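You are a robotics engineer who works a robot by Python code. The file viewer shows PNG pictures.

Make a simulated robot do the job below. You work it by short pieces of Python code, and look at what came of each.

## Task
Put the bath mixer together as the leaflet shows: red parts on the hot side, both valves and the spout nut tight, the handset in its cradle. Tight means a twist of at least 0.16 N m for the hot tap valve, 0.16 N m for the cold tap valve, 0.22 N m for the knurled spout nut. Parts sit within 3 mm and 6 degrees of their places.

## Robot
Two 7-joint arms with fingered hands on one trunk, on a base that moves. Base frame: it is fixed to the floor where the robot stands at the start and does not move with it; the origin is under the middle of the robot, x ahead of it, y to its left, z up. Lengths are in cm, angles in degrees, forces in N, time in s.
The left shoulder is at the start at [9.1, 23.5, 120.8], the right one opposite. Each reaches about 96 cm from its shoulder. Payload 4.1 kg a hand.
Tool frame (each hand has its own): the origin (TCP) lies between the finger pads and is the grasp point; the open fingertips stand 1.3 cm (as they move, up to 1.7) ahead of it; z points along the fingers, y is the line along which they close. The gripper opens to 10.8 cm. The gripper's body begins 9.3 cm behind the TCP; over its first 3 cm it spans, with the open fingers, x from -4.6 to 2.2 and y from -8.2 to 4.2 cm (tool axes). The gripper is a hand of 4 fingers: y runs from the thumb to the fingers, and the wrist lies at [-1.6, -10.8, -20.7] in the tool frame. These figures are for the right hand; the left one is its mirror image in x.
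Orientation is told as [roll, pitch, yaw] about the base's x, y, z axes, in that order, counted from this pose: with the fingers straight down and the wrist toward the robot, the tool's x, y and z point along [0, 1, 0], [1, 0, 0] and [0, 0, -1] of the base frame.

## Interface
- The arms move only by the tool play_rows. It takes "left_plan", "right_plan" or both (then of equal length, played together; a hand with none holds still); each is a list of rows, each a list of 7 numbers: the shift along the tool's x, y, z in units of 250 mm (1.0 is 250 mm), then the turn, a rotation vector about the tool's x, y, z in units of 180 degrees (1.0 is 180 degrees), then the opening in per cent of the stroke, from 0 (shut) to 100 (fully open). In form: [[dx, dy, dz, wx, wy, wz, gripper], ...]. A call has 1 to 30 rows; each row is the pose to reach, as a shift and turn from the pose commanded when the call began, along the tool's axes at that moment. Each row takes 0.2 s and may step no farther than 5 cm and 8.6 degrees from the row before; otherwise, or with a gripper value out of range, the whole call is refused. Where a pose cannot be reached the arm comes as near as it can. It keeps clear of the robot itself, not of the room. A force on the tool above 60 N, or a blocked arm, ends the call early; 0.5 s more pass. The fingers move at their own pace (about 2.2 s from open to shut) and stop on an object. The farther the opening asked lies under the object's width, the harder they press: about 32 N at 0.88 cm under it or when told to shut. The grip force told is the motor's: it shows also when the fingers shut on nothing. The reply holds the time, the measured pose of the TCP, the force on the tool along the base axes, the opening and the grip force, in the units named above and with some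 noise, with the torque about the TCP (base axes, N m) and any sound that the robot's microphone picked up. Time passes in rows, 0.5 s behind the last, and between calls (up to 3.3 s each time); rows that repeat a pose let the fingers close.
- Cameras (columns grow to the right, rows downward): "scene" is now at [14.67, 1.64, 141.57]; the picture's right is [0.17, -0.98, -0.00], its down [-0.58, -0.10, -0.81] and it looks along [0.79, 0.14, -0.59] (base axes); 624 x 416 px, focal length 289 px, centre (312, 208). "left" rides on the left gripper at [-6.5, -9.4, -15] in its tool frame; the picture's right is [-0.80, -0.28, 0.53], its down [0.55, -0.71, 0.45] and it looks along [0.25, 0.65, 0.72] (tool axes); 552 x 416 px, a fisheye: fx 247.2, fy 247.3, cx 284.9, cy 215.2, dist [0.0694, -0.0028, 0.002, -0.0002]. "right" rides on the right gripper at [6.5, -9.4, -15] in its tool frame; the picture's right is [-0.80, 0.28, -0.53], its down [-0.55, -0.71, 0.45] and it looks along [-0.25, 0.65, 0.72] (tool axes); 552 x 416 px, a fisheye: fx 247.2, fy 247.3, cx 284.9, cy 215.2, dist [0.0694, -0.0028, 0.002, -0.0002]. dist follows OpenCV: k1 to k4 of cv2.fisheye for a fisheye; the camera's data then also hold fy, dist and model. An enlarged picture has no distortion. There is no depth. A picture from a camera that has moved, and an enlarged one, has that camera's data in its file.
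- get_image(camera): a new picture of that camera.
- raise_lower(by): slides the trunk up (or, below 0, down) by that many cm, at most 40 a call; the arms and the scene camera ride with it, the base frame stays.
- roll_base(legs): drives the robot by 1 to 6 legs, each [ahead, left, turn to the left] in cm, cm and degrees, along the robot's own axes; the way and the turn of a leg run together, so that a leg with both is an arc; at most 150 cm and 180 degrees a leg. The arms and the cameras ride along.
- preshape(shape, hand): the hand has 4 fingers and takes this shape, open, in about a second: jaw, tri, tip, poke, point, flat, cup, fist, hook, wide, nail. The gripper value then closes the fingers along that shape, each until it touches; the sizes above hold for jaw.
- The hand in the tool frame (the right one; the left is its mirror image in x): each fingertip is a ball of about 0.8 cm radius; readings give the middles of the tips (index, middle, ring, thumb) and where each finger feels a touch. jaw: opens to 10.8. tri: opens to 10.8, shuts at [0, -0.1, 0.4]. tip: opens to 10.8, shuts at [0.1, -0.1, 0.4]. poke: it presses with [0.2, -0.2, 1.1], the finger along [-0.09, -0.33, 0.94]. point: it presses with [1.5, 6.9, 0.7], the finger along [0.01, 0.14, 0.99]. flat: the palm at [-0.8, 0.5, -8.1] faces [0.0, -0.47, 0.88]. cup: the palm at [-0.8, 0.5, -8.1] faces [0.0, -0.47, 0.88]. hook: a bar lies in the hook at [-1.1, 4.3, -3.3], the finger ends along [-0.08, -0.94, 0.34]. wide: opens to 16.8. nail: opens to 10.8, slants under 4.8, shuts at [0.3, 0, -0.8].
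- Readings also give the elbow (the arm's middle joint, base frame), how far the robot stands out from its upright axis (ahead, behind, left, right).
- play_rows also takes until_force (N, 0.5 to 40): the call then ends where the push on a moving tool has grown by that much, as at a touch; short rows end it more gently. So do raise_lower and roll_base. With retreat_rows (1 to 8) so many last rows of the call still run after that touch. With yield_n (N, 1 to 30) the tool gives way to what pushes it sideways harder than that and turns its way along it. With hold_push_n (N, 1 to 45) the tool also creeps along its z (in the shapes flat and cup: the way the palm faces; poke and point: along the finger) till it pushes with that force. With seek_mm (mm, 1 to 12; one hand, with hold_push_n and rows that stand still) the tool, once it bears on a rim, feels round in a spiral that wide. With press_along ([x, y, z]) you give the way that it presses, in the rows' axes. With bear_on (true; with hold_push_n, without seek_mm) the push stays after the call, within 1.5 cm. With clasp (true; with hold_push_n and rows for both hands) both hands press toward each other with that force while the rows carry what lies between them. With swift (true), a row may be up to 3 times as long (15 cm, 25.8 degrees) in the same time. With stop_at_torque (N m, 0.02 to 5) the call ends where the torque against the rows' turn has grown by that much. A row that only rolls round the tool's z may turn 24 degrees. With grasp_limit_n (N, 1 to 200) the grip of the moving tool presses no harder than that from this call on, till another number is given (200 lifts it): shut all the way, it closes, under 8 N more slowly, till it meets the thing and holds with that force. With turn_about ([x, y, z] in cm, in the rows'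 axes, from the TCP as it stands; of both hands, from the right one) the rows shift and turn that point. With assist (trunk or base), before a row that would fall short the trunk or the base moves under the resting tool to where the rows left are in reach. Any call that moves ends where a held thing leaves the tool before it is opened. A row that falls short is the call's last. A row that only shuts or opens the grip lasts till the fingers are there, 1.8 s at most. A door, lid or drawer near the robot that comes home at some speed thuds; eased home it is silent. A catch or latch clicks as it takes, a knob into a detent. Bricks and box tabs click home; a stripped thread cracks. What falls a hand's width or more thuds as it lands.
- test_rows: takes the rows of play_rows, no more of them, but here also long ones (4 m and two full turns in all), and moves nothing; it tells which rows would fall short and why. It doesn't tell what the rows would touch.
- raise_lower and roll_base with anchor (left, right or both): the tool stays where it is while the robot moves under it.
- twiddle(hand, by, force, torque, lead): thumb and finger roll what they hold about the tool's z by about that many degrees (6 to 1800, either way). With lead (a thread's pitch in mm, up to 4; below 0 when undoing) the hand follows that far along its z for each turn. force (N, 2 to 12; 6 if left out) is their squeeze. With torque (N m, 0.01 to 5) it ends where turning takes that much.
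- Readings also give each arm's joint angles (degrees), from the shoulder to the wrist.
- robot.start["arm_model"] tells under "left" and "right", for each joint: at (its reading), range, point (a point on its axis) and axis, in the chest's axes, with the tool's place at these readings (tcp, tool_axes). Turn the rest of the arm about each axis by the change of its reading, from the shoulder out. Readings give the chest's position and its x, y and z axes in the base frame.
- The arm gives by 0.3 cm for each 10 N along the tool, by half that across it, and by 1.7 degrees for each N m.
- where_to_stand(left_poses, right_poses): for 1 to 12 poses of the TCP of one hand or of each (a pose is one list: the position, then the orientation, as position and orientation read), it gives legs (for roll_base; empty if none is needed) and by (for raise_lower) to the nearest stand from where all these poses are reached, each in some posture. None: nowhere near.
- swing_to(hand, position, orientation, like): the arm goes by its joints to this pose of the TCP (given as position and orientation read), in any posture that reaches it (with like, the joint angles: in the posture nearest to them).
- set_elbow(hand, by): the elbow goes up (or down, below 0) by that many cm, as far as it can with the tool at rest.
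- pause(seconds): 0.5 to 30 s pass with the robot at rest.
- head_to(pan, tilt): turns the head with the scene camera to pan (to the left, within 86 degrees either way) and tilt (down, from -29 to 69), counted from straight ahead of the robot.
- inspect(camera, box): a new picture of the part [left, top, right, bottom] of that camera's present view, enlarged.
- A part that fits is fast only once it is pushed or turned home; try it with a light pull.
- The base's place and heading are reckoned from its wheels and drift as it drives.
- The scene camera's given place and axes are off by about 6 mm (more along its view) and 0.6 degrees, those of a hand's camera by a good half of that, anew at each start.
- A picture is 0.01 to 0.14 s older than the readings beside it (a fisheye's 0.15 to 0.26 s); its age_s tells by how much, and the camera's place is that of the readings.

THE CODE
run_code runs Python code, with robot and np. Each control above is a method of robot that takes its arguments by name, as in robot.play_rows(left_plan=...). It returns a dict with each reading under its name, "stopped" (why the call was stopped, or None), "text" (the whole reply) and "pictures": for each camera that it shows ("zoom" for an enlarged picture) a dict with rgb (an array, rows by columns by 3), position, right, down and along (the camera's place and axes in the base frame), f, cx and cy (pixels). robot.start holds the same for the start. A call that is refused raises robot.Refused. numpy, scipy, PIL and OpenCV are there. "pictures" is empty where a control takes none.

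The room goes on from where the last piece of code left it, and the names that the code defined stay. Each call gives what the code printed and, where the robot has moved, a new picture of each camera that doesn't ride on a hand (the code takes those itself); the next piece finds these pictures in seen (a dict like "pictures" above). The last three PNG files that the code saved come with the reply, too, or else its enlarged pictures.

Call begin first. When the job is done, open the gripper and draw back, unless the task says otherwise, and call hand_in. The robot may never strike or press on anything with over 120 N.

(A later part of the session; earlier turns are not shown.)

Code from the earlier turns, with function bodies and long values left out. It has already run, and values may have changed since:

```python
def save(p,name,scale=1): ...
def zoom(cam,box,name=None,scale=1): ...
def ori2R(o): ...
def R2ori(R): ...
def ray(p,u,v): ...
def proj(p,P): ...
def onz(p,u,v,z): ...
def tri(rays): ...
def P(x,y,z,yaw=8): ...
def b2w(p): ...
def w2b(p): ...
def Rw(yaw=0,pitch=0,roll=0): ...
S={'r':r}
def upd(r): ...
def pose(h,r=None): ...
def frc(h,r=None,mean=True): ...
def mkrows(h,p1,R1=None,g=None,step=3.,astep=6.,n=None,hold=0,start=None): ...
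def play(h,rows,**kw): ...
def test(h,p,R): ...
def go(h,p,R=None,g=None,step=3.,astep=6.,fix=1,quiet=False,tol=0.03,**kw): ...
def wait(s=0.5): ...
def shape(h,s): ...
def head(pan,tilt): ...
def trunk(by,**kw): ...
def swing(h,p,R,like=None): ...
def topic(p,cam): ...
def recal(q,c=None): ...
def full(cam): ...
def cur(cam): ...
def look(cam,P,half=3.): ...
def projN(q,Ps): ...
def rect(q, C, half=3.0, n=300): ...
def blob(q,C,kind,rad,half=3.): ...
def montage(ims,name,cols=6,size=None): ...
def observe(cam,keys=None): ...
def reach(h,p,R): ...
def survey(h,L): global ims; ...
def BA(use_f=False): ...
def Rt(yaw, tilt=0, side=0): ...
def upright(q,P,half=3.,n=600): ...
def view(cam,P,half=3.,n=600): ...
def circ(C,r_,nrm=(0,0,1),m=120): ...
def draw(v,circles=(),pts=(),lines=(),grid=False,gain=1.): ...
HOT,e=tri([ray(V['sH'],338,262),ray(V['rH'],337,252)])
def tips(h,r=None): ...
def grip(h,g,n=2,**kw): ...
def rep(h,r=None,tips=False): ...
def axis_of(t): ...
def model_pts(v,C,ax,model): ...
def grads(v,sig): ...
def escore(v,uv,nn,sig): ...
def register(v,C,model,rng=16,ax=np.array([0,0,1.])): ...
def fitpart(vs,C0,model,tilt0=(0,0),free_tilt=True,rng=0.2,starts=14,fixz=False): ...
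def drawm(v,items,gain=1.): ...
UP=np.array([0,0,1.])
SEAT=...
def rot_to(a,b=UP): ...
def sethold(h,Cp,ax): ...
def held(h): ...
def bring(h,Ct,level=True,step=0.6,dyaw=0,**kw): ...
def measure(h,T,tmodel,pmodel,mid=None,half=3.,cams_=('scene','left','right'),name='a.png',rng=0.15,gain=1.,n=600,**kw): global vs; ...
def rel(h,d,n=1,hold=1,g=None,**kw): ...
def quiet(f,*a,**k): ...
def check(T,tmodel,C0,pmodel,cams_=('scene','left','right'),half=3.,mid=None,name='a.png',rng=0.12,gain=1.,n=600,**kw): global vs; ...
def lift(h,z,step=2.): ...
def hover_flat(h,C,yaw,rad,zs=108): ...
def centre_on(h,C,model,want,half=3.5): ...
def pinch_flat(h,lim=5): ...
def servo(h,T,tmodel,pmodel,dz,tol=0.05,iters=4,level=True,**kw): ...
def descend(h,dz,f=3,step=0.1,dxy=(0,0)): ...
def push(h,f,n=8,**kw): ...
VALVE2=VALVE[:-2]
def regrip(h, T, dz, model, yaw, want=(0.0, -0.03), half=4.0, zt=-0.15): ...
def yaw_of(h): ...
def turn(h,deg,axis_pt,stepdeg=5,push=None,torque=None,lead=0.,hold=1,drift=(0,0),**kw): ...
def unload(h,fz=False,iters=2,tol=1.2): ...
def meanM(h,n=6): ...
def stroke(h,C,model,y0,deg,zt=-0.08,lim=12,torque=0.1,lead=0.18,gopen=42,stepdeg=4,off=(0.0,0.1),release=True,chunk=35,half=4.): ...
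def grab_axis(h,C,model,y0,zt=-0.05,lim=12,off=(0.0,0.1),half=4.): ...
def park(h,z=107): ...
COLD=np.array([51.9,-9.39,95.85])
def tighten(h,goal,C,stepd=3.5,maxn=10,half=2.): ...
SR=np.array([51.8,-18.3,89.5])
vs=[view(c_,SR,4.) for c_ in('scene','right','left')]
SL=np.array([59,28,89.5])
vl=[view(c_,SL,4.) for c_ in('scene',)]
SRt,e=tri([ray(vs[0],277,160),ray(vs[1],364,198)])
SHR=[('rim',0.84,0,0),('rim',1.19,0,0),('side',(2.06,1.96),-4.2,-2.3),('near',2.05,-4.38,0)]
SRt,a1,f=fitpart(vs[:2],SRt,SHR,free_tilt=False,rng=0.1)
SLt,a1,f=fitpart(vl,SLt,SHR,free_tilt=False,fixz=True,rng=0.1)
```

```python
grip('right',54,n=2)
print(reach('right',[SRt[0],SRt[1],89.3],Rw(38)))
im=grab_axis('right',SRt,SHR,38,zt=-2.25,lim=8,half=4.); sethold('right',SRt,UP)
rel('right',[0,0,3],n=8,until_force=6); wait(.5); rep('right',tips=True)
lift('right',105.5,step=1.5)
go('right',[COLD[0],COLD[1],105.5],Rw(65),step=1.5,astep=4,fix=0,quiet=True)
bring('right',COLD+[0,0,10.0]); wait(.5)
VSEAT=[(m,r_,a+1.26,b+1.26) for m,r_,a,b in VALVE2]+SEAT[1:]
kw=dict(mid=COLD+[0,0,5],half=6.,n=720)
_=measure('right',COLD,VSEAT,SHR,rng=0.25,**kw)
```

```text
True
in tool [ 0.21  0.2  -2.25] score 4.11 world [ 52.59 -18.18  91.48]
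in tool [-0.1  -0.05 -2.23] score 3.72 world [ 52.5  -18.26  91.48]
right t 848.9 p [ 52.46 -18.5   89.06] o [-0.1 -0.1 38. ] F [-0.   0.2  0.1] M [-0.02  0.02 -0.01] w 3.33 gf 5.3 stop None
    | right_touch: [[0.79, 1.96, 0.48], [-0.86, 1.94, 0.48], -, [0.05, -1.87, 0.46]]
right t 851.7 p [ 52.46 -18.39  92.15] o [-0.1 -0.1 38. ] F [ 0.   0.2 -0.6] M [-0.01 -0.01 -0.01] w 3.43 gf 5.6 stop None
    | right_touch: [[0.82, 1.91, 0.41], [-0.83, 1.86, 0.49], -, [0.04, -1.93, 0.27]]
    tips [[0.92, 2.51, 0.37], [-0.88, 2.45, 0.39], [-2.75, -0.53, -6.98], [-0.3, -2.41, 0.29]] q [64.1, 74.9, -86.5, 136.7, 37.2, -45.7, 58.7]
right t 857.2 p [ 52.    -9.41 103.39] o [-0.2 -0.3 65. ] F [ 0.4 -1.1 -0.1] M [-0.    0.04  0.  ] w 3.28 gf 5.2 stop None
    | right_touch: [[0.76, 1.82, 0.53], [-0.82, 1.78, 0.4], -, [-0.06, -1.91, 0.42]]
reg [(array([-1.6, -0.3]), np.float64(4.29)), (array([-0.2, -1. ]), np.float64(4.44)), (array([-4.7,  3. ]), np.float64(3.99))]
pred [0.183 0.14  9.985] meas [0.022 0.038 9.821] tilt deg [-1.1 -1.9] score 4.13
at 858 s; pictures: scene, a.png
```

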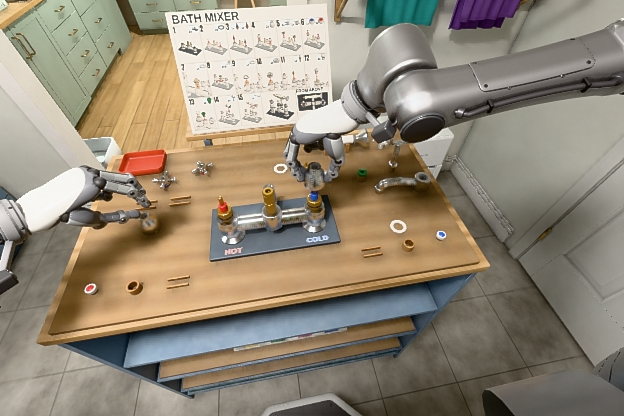

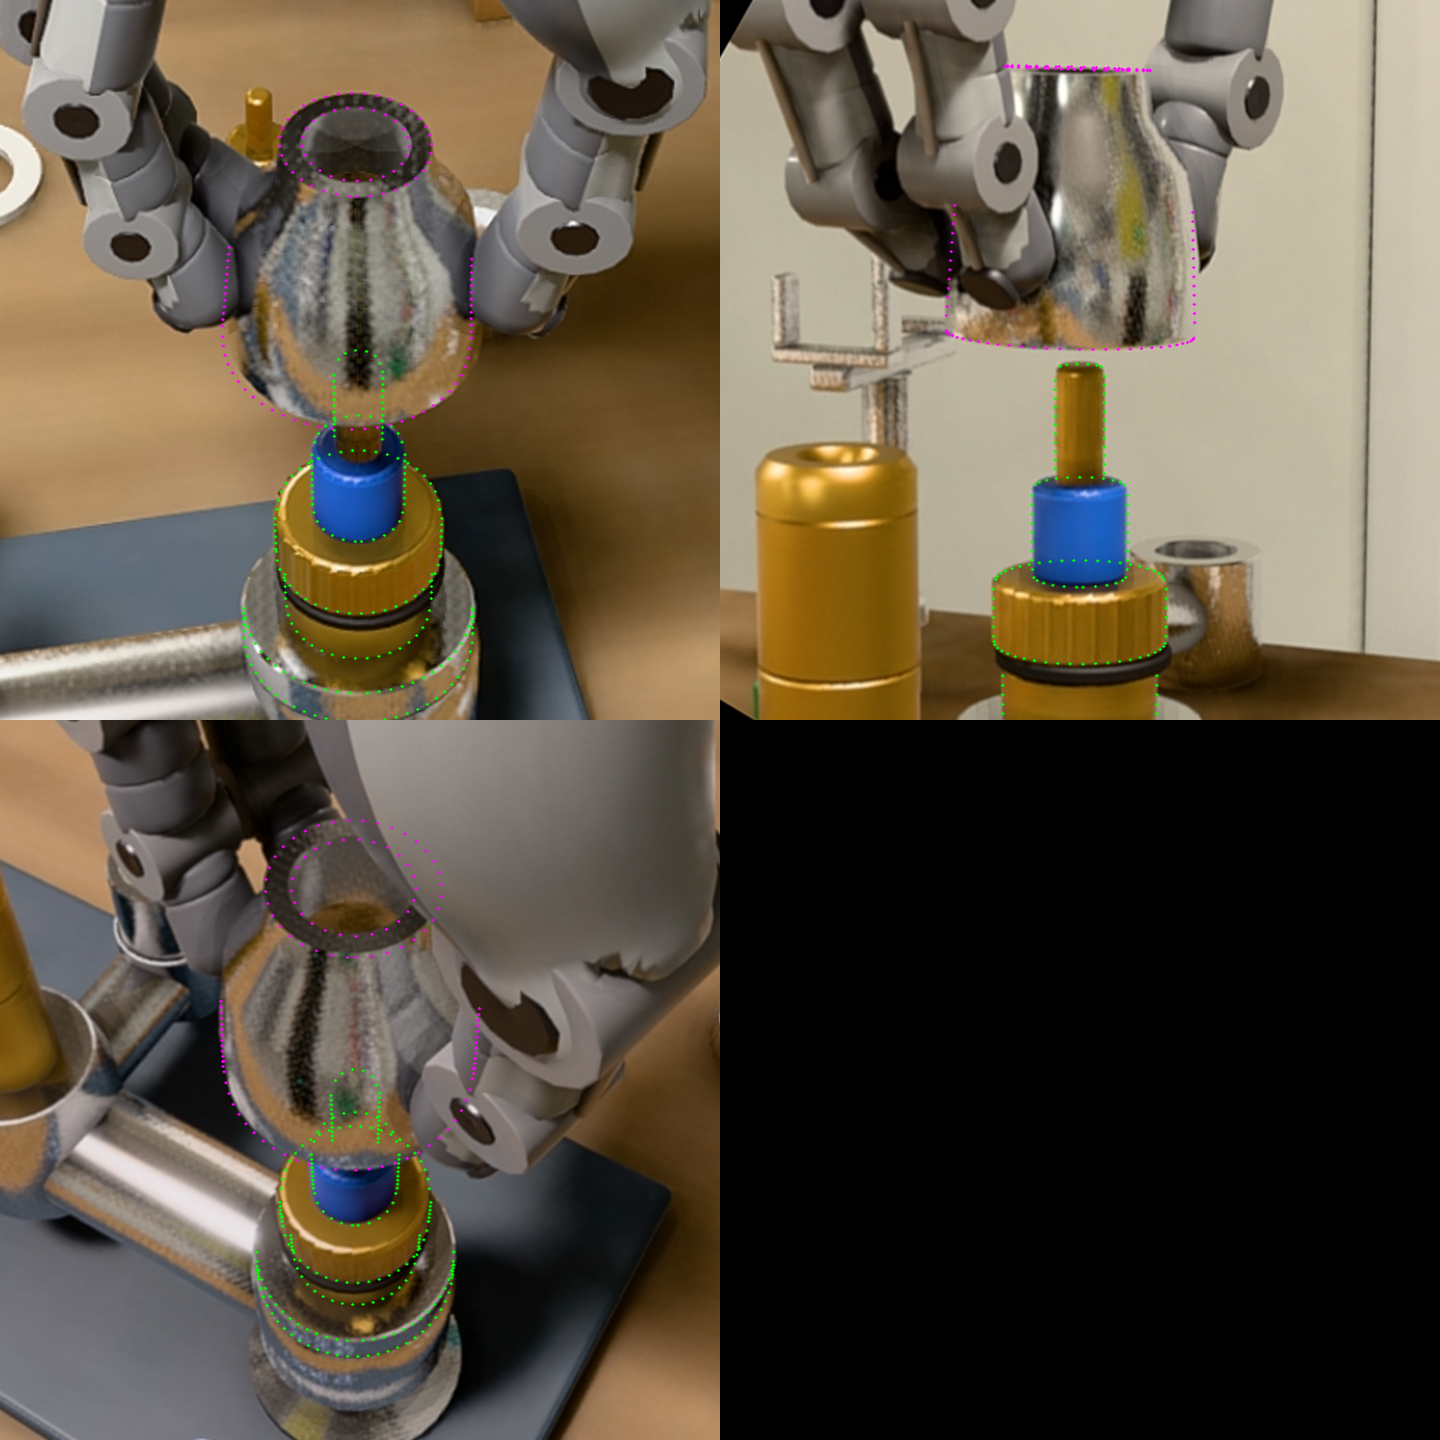

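```python
def servo(h,T,tmodel,pmodel,dz,tol=0.06,iters=4,level=True,tiltok=1.6,**kw):
    for i in range(iters):
        Cp,ax=held(h); d=T+[0,0,dz]-Cp; tl=np.degrees(np.hypot(*ax[:2]))
        if i>0 and np.hypot(*d[:2])<tol and abs(d[2])<0.15 and (tl<tiltok or not level): return True
        if level and tl>tiltok: r=bring(h,T+[0,0,dz],quiet=True,until_force=3)
        else:
            if np.linalg.norm(d)<0.3: d=d*0.7
            r=rel(h,d,n=max(1,int(np.linalg.norm(d)/0.3)),until_force=3)
        wait(.5); measure(h,T,tmodel,pmodel,starts=6,**kw)
        if r.get('stopped'): print('STOPPED',r['stopped']); rep(h); return False
    Cp,ax=held(h); return np.hypot(*(T-Cp)[:2])<tol*1.6
LOW=SEAT[1:]+[('near',1.49,-0.18,0),('side',1.46,0.25,1.1),('near',1.45,0.16,0)]
kw=dict(mid=COLD+[0,0,2.2],half=5.,n=720)
ok=servo('right',COLD,LOW,SHR,6.3,tol=0.08,**kw); print(ok)
CH=SEAT[3:]
if ok:
    d=COLD-held('right')[0]; descend('right',3.6,f=2.5,step=0.13,dxy=d[:2]*0.7)
    _=measure('right',COLD,CH,SHR,starts=6,name='b.png',**kw)
```

```text
reg [(array([-0.2,  3.8]), np.float64(4.93)), (array([-1.7,  0.4]), np.float64(4.96)), (array([-6.1, -5.2]), np.float64(4.3))]
pred [-0.03   0.071  6.129] meas [0.056 0.02  6.206] tilt deg [-0.5  2.4] score 4.22
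reg [(array([0. , 3.7]), np.float64(4.98)), (array([ 0.4, -0.3]), np.float64(5.02)), (array([-0.8,  1.7]), np.float64(4.25))]
pred [ 0.056 -0.041  6.288] meas [ 0.017 -0.034  6.398] tilt deg [-0.1 -0.1] score 4.24
True
right t 867.3 p [51.69 -9.46 96.78] o [ 1.4 -0.2 65. ] F [ 0.   0.3 -0.4] M [0.02 0.01 0.  ] w 3.29 gf 6.2 stop stopped in row 27 (right hand): the force on the tool changed by as much as was asked; the commanded pose now lies on the row's line, as far along as the tool got
    | right_touch: [[0.79, 1.87, 0.5], [-0.74, 1.75, 0.56], -, [0.05, -1.89, 0.43]]
    | stopped in row 27 (right hand): the force on the tool changed by as much as was asked; the commanded pose now lies on the row's line, as far along as the tool got
right t 867.9 p [51.69 -9.46 96.78] o [ 1.4 -0.2 65. ] F [0.4 0.  0.3] M [-0.01 -0.02  0.01] w 3.29 gf 5.5 stop None
    | right_touch: [[0.77, 1.94, 0.56], [-0.8, 1.86, 0.51], -, [-0.02, -1.97, 0.42]]
reg [(array([0.1, 4.2]), np.float64(4.18)), (array([-3.6, -0.6]), np.float64(4.86)), (array([-9.3, -7.9]), np.float64(3.46))]
pred [-0.182 -0.072  3.378] meas [-0.033  0.011  3.092] tilt deg [-0.5  0.8] score 3.62
at 868 s; pictures: scene, a.png, b.png
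```

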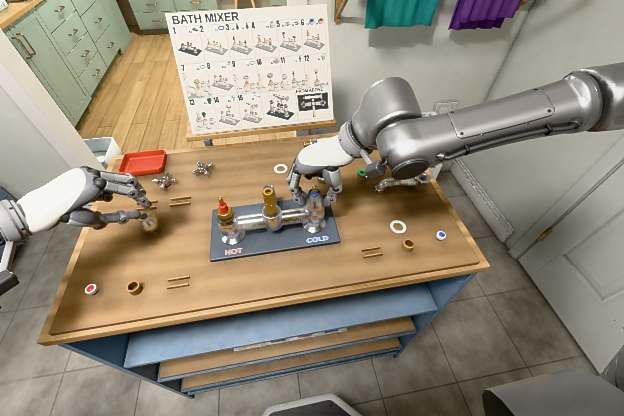

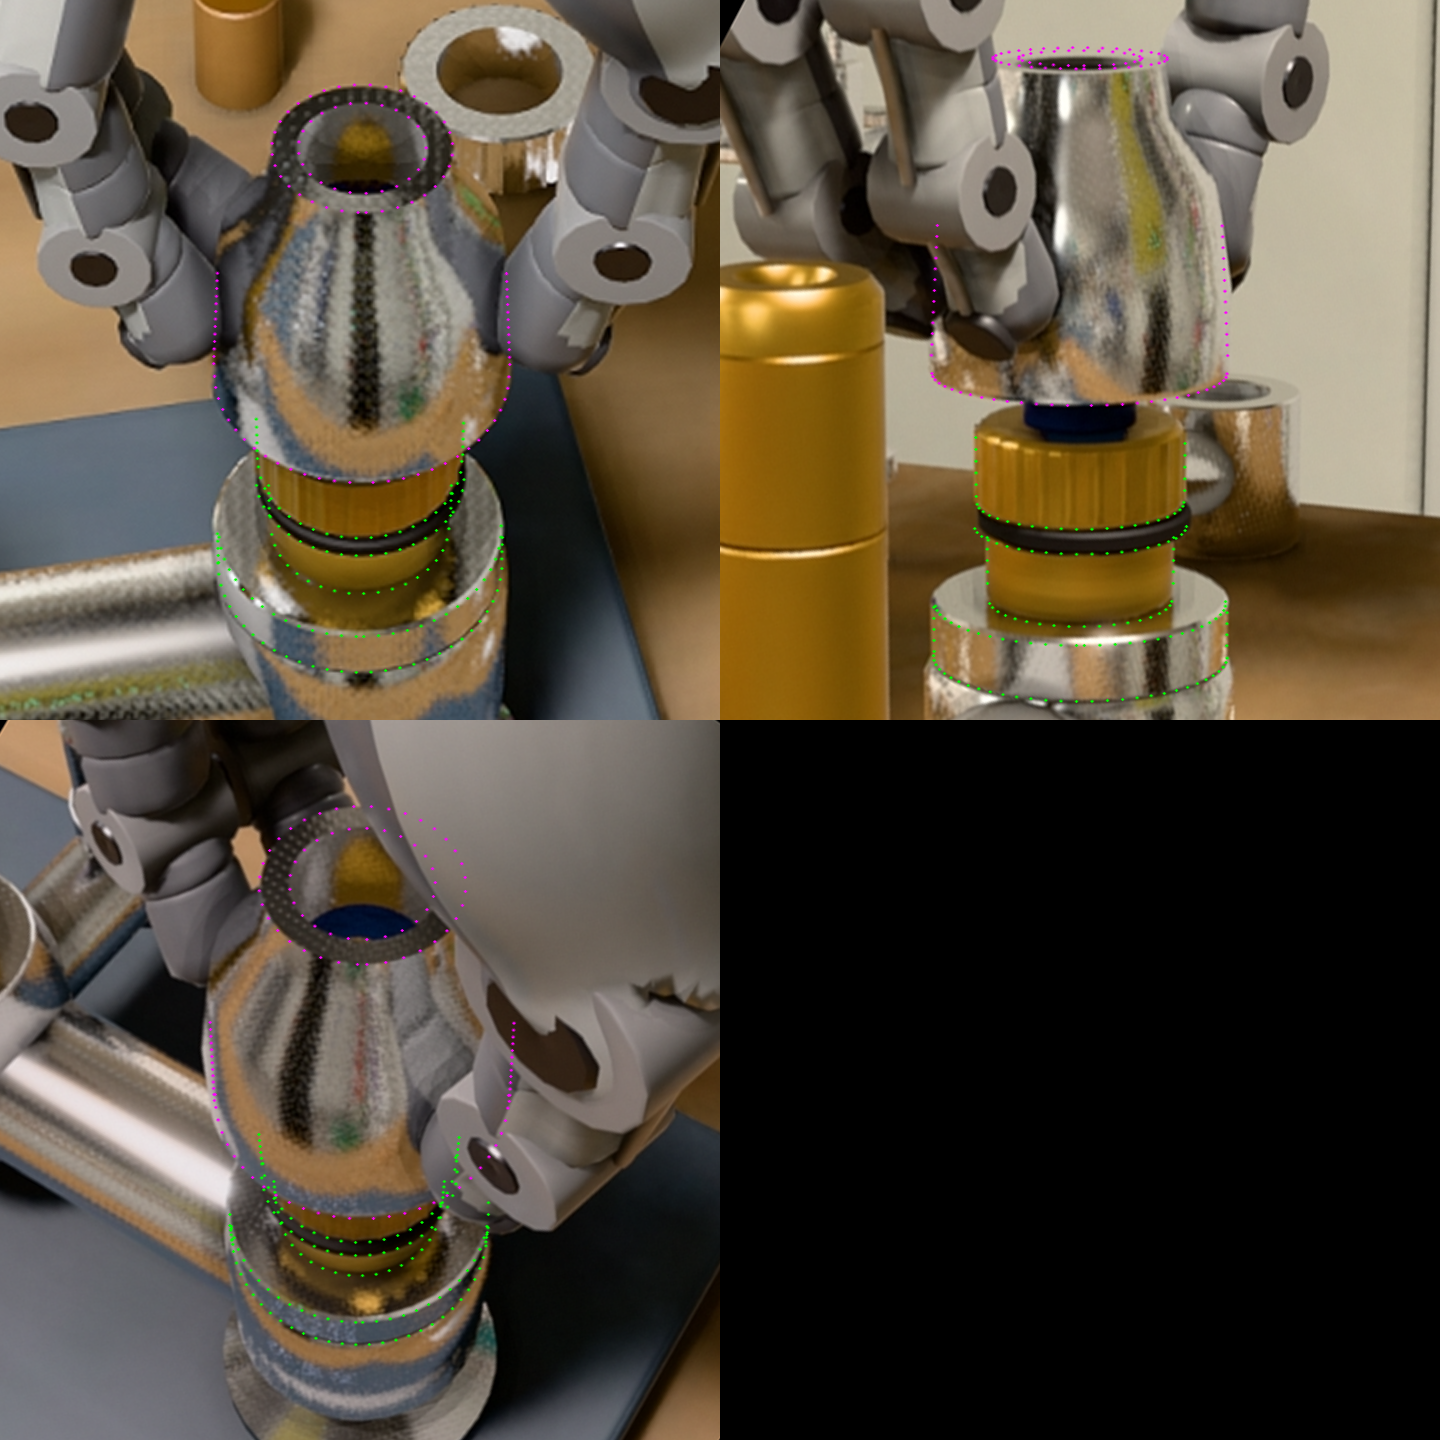

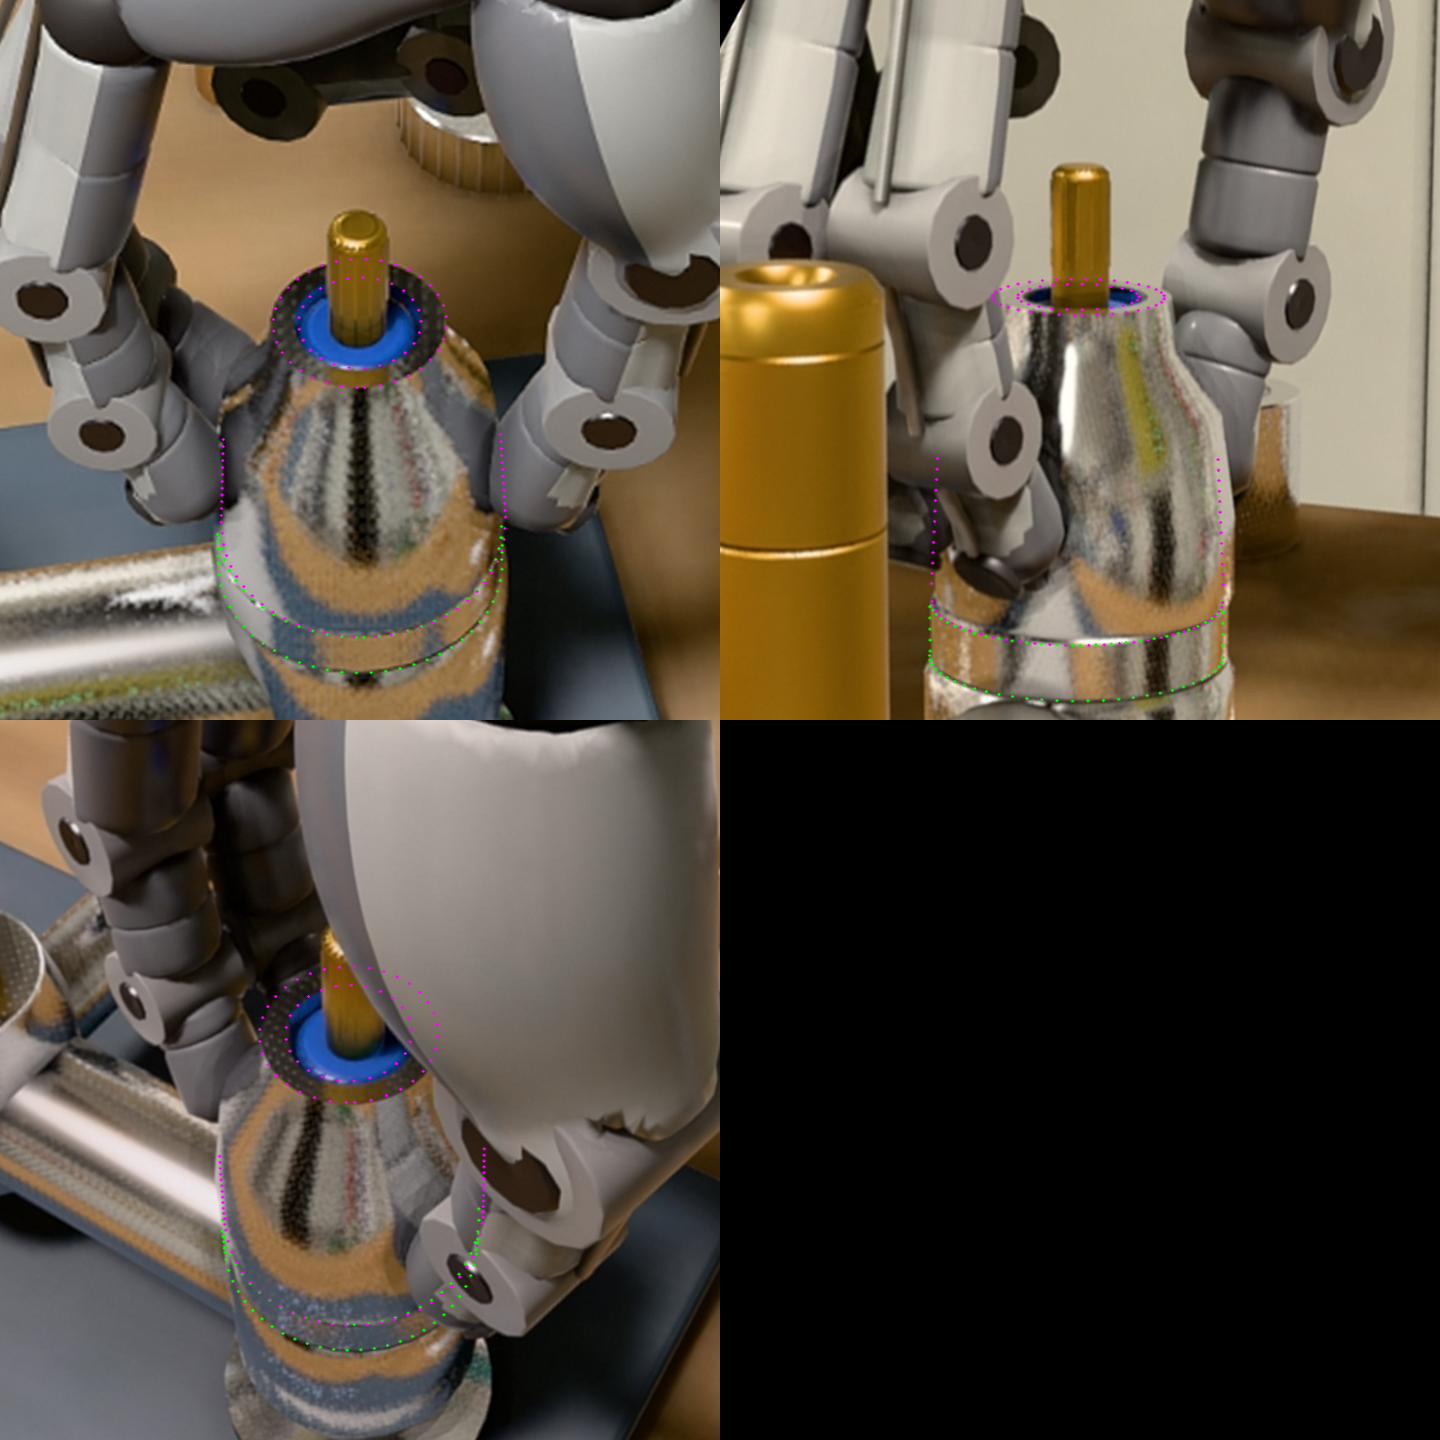

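```python
push('right',5,n=8)
grip('right',52,n=3); wait(.5); lift('right',107); grip('right',10); park('right')
lift('left',107); grip('left',54,n=3); print(S['r']['left_shape'])
head(12,50)
im=grab_axis('left',SLt,SHR,-60,zt=-2.25,lim=8,half=4.); sethold('left',SLt,UP)
rel('left',[0,0,3],n=8,until_force=6); wait(.5); rep('left',tips=True)
lift('left',105.5,step=1.5)
go('left',[HOT[0],HOT[1],105.5],Rw(-65),step=1.5,astep=4,fix=0,quiet=True)
bring('left',HOT+[0,0,10.0]); wait(.5)
kw=dict(mid=HOT+[0,0,5],half=6.,n=600)
_=measure('left',HOT,VSEAT,SHR,rng=0.25,**kw)
```

```text
right t 870.0 p [51.78 -9.39 96.53] o [ 1.4 -0.2 65. ] F [ 1.1 -0.7  3.9] M [-0.04  0.02 -0.03] w 3.29 gf 7.8 stop None
    | right_touch: [[0.85, 1.84, 0.51], [-0.81, 1.76, 0.44], -, [0.01, -1.95, 0.41]]
tri
in tool [ 0.02 -0.01 -2.3 ] score 3.88 world [58.33 27.4  91.48]
in tool [ 0.22  0.13 -2.28] score 4.17 world [58.38 27.39 91.48]
left t 903.6 p [58.33 27.48 89.42] o [ -0.1  -0.2 -59.8] F [ 0.3  0.4 -0.1] M [-0.01 -0.02  0.01] w 3.03 gf 8.3 stop None
    | left_touch: [[-0.83, 1.78, 0.46], [0.79, 1.71, 0.57], -, [0.0, -1.89, 0.41]]
left t 906.4 p [58.39 27.44 92.29] o [ -0.1  -0.2 -59.8] F [ 0.2  0.2 -0.6] M [ 0.01 -0.03  0.  ] w 3.15 gf 7.8 stop None
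    | left_touch: [[-0.82, 1.8, 0.54], [0.8, 1.69, 0.52], -, [0.01, -1.88, 0.39]]
    tips [[-0.91, 2.42, 0.42], [0.95, 2.2, 0.5], [2.74, -0.36, -7.15], [0.11, -2.48, 0.36]] q [89.3, 77.6, -120.1, 100.7, -32.4, 22.0, 112.3]
left t 913.9 p [ 52.36   8.96 103.72] o [  0.   0. -65.] F [ 0.1  0.4 -1.4] M [ 0.    0.   -0.01] w 3.14 gf 8.7 stop None
    | left_touch: [[-0.81, 1.87, 0.5], [0.68, 1.67, 0.53], -, [0.04, -2.03, 0.32]]
reg [(array([-1.2,  5.3]), np.float64(4.35)), (array([2.6, 7.7]), np.float64(4.34)), (array([ 2.6, -3. ]), np.float64(4.57))]
pred [0.193 0.086 9.917] meas [ 0.053  0.072 10.148] tilt deg [-1.8 -1.3] score 4.74
at 914 s; pictures: scene, a.png
```

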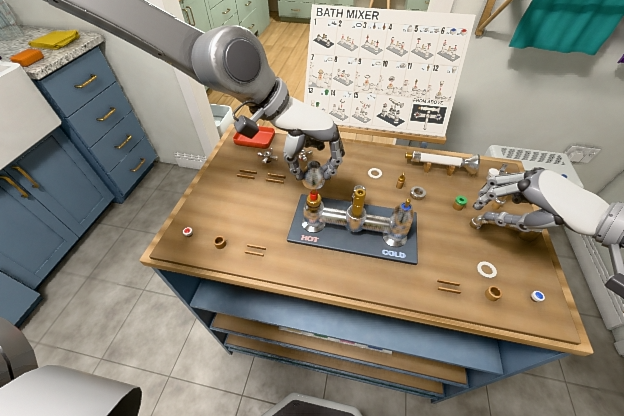

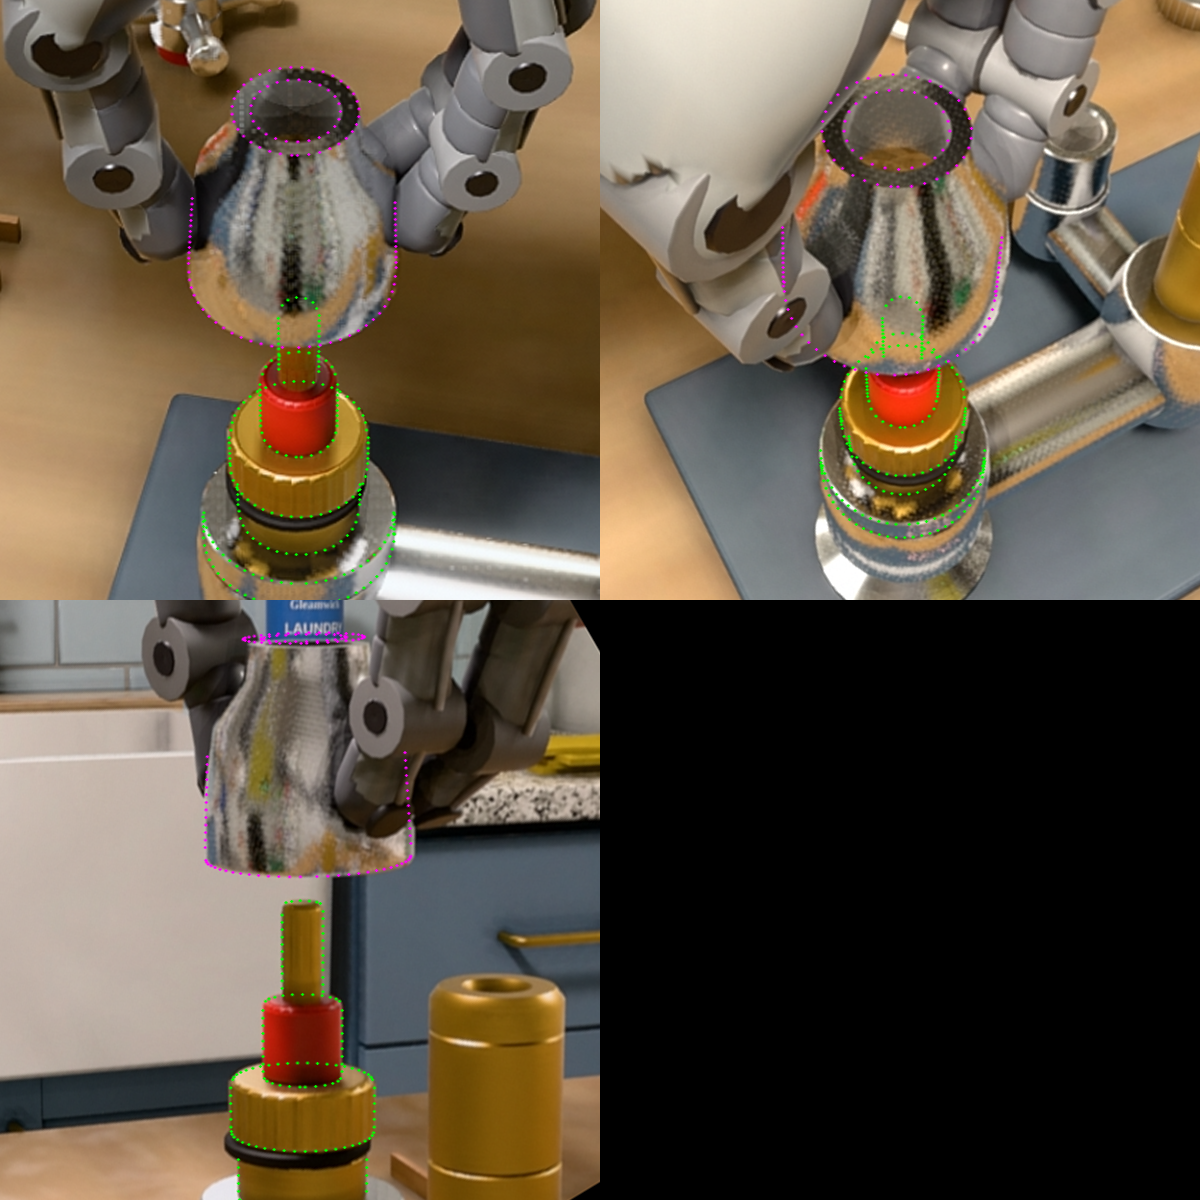

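```python
kw=dict(mid=HOT+[0,0,2.2],half=5.,n=600)
ok=servo('left',HOT,LOW,SHR,6.3,tol=0.08,**kw); print(ok)
if ok:
    d=HOT-held('left')[0]; descend('left',3.6,f=2.5,step=0.13,dxy=d[:2]*0.7); push('left',5); wait(.5)
    _=measure('left',HOT,CH,SHR,starts=6,**kw); rep('left',tips=True)
```

```text
reg [(array([-4.4,  9.4]), np.float64(4.83)), (array([-2.3,  6. ]), np.float64(4.69)), (array([ 2.4, -2. ]), np.float64(5.12))]
pred [ 0.085 -0.184  6.297] meas [0.206 0.038 6.187] tilt deg [1.2 0.9] score 4.66
reg [(array([-3.7,  9.6]), np.float64(4.85)), (array([-3.1,  5.7]), np.float64(4.69)), (array([ 2.3, -1.6]), np.float64(5.22))]
pred [0.004 0.041 6.197] meas [ 0.081 -0.019  6.257] tilt deg [2.5 1.2] score 4.79
reg [(array([-3.9,  9.6]), np.float64(4.83)), (array([-0.9,  5.5]), np.float64(5.02)), (array([ 1.7, -3.4]), np.float64(5.09))]
pred [ 0.11  -0.087  6.46 ] meas [-0.005 -0.032  6.302] tilt deg [0.3 1.9] score 4.66
reg [(array([-4.1,  9.3]), np.float64(4.88)), (array([-6.7,  7.3]), np.float64(4.95)), (array([ 2.6, -1.2]), np.float64(5.05))]
pred [-0.145 -0.02   6.189] meas [0.006 0.005 6.254] tilt deg [-0.4 -1.3] score 4.56
True
left t 924.9 p [52.17  8.73 97.87] o [  1.6   1.1 -64.9] F [ 1.1 -0.8 -1.1] M [0.   0.02 0.01] w 3.12 gf 7.7 stop stopped in row 18 (left hand): the force on the tool changed by as much as was asked; the commanded pose now lies on the row's line, as far along as the tool got
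    | left_touch: [[-0.79, 1.88, 0.31], [0.77, 1.65, 0.51], -, [0.0, -1.83, 0.48]]
    | stopped in row 18 (left hand): the force on the tool changed by as much as was asked; the commanded pose now lies on the row's line, as far along as the tool got
left t 925.5 p [52.17  8.77 97.87] o [  1.6   1.1 -64.9] F [ 0.3 -1.1 -0.7] M [-0.01  0.01  0.  ] w 3.26 gf 8.5 stop None
    | left_touch: [[-0.78, 1.76, 0.39], [0.78, 1.77, 0.48], -, [0.01, -1.96, 0.31]]
left t 927.6 p [52.14  8.82 97.  ] o [  1.6   1.1 -64.9] F [ 1.5 -1.2  0.1] M [0. 0. 0.] w 3.09 gf 8.3 stop None
    | left_touch: [[-0.84, 1.82, 0.52], [0.68, 1.65, 0.5], -, [-0.01, -1.94, 0.42]]
reg [(array([0.4, 8.4]), np.float64(4.59)), (array([  1.4, -20.1]), np.float64(3.95)), (array([ 5.1, -3.6]), np.float64(5.38))]
pred [-0.01   0.089  3.334] meas [-0.084  0.045  3.24 ] tilt deg [ 0.1 -2.2] score 4.3
left t 928.1 p [52.14  8.81 97.  ] o [  1.6   1.1 -64.9] F [ 0.6 -0.5 -0.3] M [-0.03  0.02 -0.01] w 3.04 gf 7.9 stop None
    | left_touch: [[-0.89, 1.87, 0.52], [0.75, 1.68, 0.47], -, [-0.03, -1.89, 0.4]]
    tips [[-0.88, 2.3, 0.38], [0.95, 2.21, 0.39], [2.74, -0.36, -7.15], [0.27, -2.59, 0.23]] q [114.9, 56.2, -136.7, 115.5, -45.1, 4.2, 146.4]
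at 928 s; pictures: scene, a.png
```

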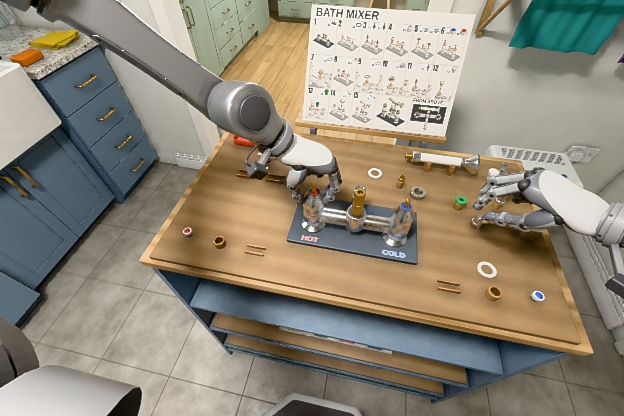

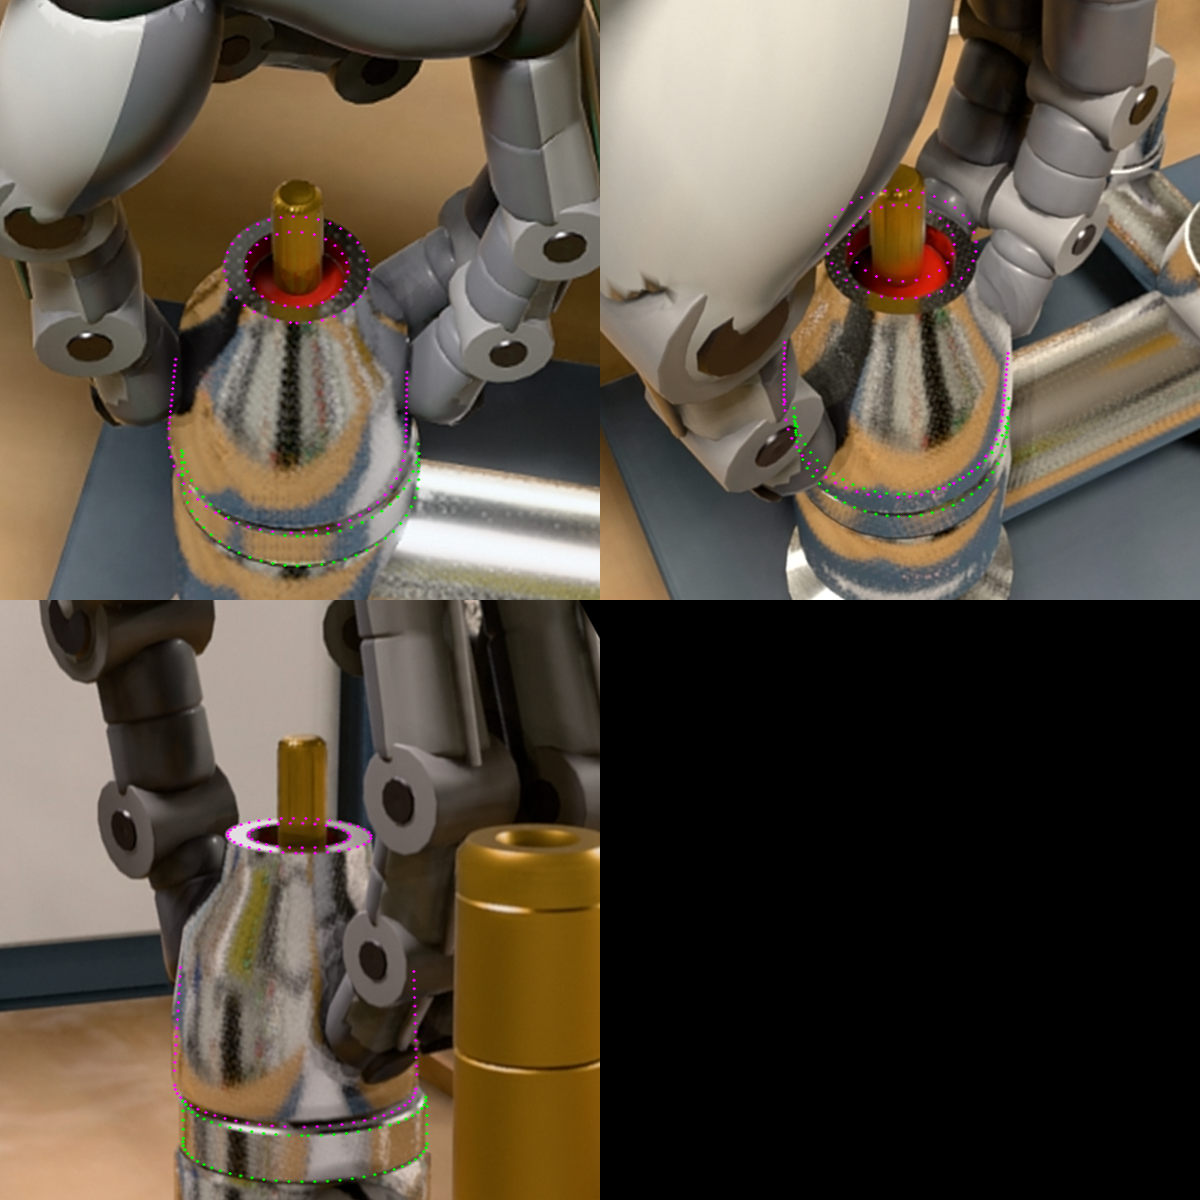

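```python
rel('left',[0.05,-0.12,0]); push('left',5,n=10)
grip('left',52,n=3); wait(.5); lift('left',107); wait(.5)
_=check(HOT,CH,HOT+[0,0,3.08],SHR,cams_=('scene','right'),mid=HOT+[0,0,1.5],half=4.5)
HB=np.array([69.5,26,89.5]);HR=np.array([75.5,17,89.5])
head(18,42); wait(.5)
montage([draw(view('scene',P_,4.5),pts=[P_]) for P_ in(HB,HR)],'b.png'); rep('left',tips=True)
```

```text
left t 931.5 p [52.15  8.63 96.82] o [  1.6   1.  -64.9] F [0.2 0.5 3.2] M [-0.05 -0.02  0.  ] w 3.31 gf 8.2 stop None
    | left_touch: [[-0.97, 1.73, 0.45], [0.68, 1.63, 0.45], -, [0.06, -1.96, 0.31]]
reg [(array([-6.3,  9.5]), np.float64(4.18)), (array([ 4.7, -3.5]), np.float64(5.14))]
meas [-0.055 -0.035  3.095] tilt deg [-0.7 -0.4] score 4.49
left t 938.5 p [ 52.1    8.81 106.71] o [  1.7   1.2 -64.9] F [-0.   0.3  0.2] M [-0.04 -0.01 -0.01] w 5.55 gf 0.0 stop None
    tips [[-0.97, 3.52, 0.53], [0.98, 3.59, 0.38], [2.66, -0.85, -6.06], [0.36, -3.61, 0.26]] q [125.6, 62.4, -134.5, 116.7, -39.4, 16.1, 145.8]
at 939 s; pictures: scene, a.png, b.png
```

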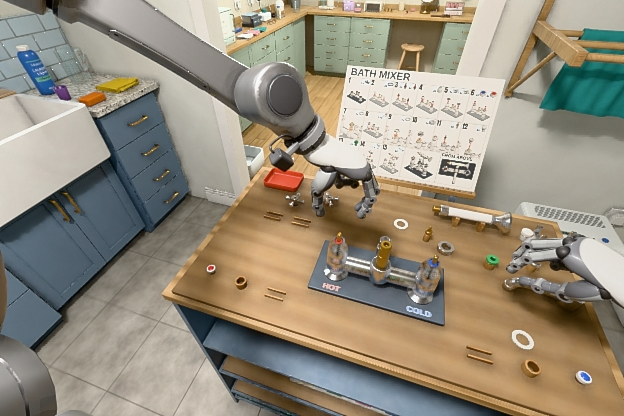

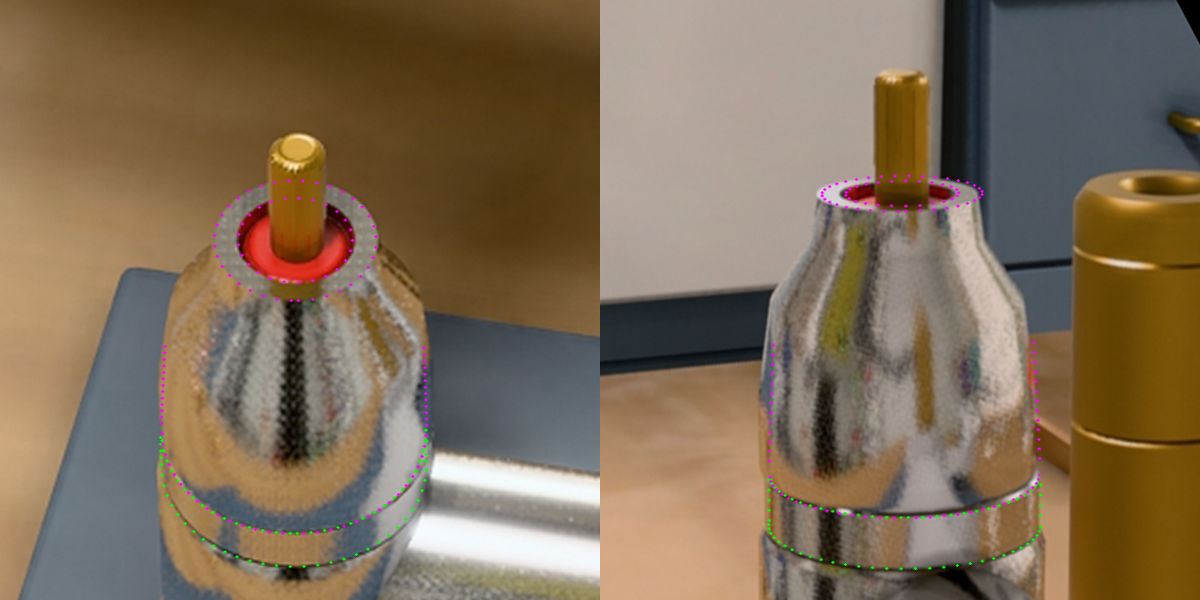

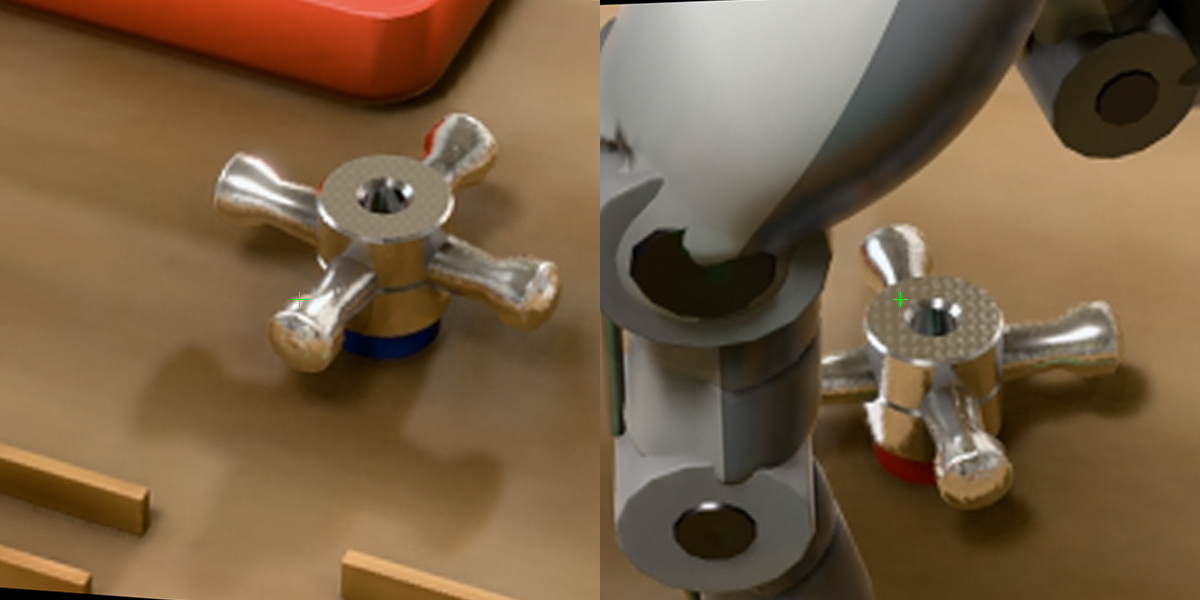

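```python
grip('left',10); go('left',[58,30,118],Rw(-45),fix=0,quiet=True)
try: swing('left',[58,30,118],Rw(-45),like=[62,75,-45,115,90,-75,10])
except robot.Refused as e: print(e)
rep('left',tips=True)
shape('left','tip'); grip('left',42)
go('left',[78,31,103],Rw(-35),fix=0); wait(.5); rep('left',tips=True)
HB=np.array([71.3,25,89.8]);HR=np.array([75,16.3,89.8])
vb=[view(c_,HB,4.) for c_ in('scene','left')]; vr=[view(c_,HR,4.) for c_ in('scene','left')]
montage([draw(v) for v in vb+vr],'a.png',cols=2)
```

```text
left t 946.4 p [ 57.96  29.91 118.01] o [ -0.1   0.  -45.1] F [ 0.5  0.3 -0.5] M [-0.01 -0.02  0.04] w 0.97 gf 0.0 stop None
    tips [[-0.91, 1.29, 0.51], [0.92, 1.23, 0.55], [2.69, -0.8, -6.04], [0.0, -1.42, 0.33]] q [63.6, 84.1, -34.5, 118.5, 102.7, -71.8, 8.4]
left t 952.6 p [ 78.06  31.22 103.03] o [ -0.1   0.  -35. ] F [ 0.1  0.1 -0.2] M [ 0.03  0.01 -0.03] w 4.61 gf 0.1 stop None
left t 953.1 p [ 78.09  31.19 103.03] o [  0.   0. -35.] F [ 0.6 -0.1 -0.1] M [-0.04  0.01 -0.03] w 4.61 gf 0.0 stop None
    tips [[-0.02, 2.99, 0.42], [0.96, -0.32, -5.05], [2.69, -0.8, -6.04], [0.28, -3.12, 0.36]] q [65.0, 58.7, -48.4, 82.7, 82.5, -64.0, -0.7]
at 953 s; pictures: scene, a.png
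```

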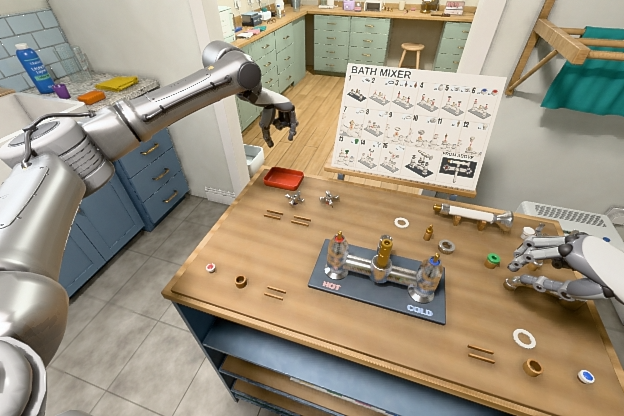

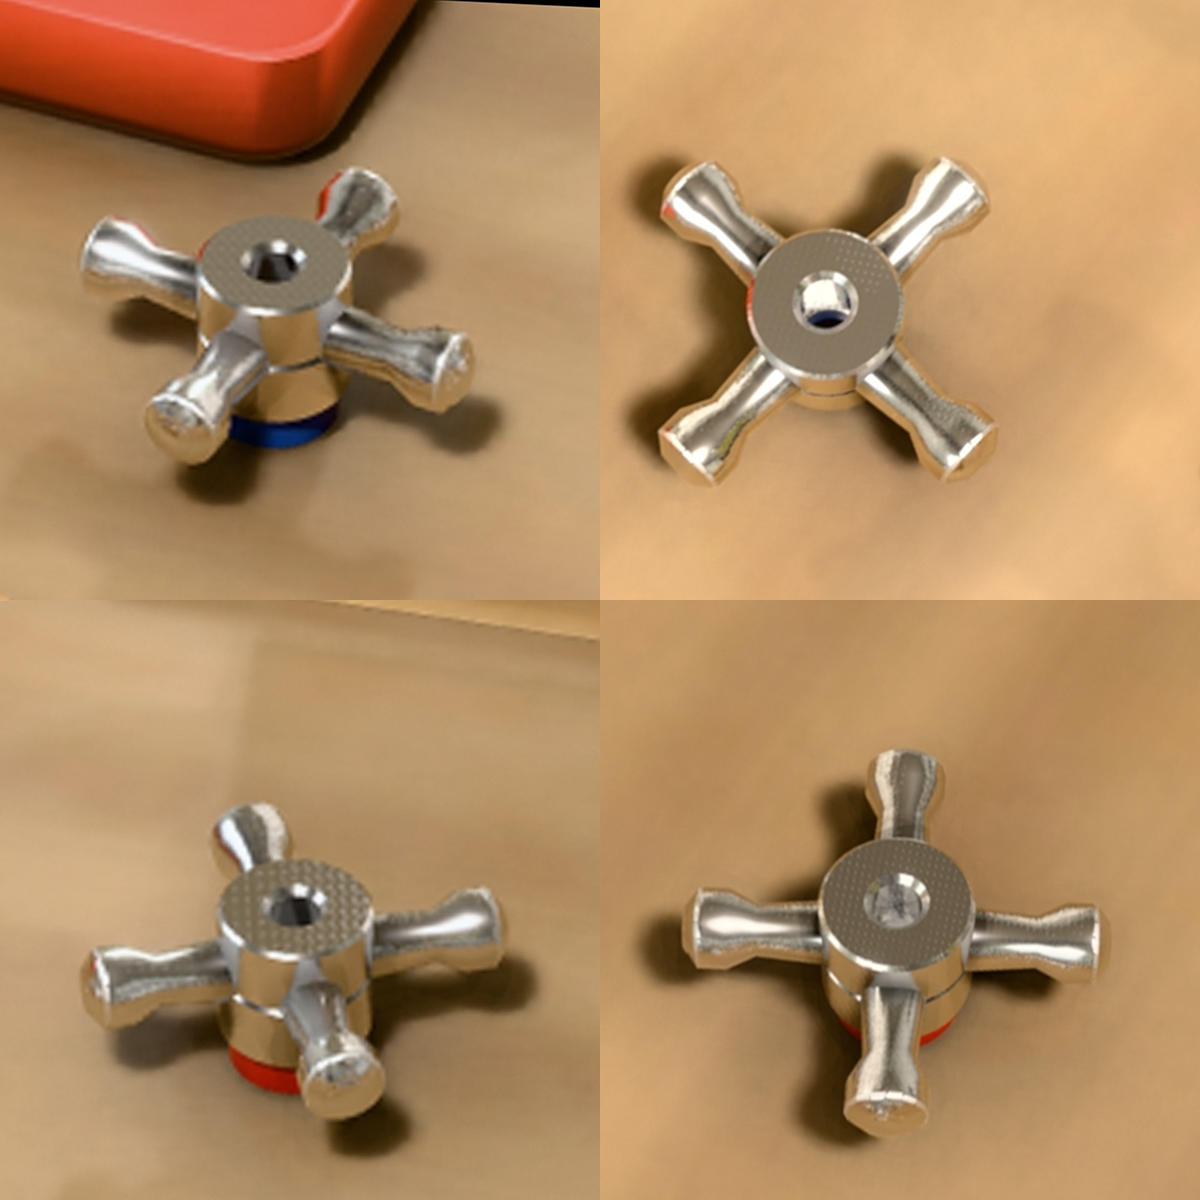

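```python
HB,e=tri([ray(vb[0],275,262),ray(vb[1],226,302)]); print(HB,e)
HR,e=tri([ray(vr[0],296,306),ray(vr[1],297,303)]); print(HR,e)
def arm_az(v,C,pxs,dz=-0.65):
    Q=[onz(v,*p_,C[2]+dz) for p_ in pxs]; a=[]
    for i in(0,2): d=Q[i]-Q[i+1]; a.append(np.degrees(np.arctan2(d[1],d[0]))%90); print(np.linalg.norm(d).round(2),((Q[i]+Q[i+1])/2-C).round(2))
    return a
print(arm_az(vb[1],HB,[(87,188),(372,455),(366,183),(88,458)]))
print(arm_az(vr[1],HR,[(90,328),(500,343),(306,165),(287,510)]))
HUB=[('rim',0.42,0,0),('rim',1.0,-0.02,0),('near',1.02,-1.3,0),('near',0.8,-2.72,0),('near',0.85,-2.3,0)]
for n_,C_,vv in(('B',HB,vb),('R',HR,vr)):
    C1,a1,f=fitpart(vv,C_,HUB[:2],free_tilt=False,rng=0.08); print(n_,C1,f)
montage([drawm(v,[(HB,UP,HUB)]) for v in vb]+[drawm(v,[(HR,UP,HUB)]) for v in vr],'a.png',cols=2)
print('mixer axis',np.degrees(np.arctan2(*(HOT-COLD)[[0,1]])))
```

```text
[72.06  25.628 89.682] [0.027541814723915654, 0.02754181472392803]
[75.015 16.331 89.692] [0.02649217631613799, 0.02649217631614368]
5.45 [-0.02  0.03 -0.65]
5.41 [-0.04  0.   -0.65]
[np.float64(83.93280091740591), np.float64(83.6933469152256)]
5.57 [-0.01  0.1  -0.65]
5.44 [ 0.    0.01 -0.65]
[np.float64(27.189394937856225), np.float64(26.936561343182568)]
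B [72.109 25.577 89.685] 3.7695559294017187
R [75.08  16.242 89.658] 3.8011783511114166
mixer axis 1.0447714236037868
at 953 s; pictures: a.png
```

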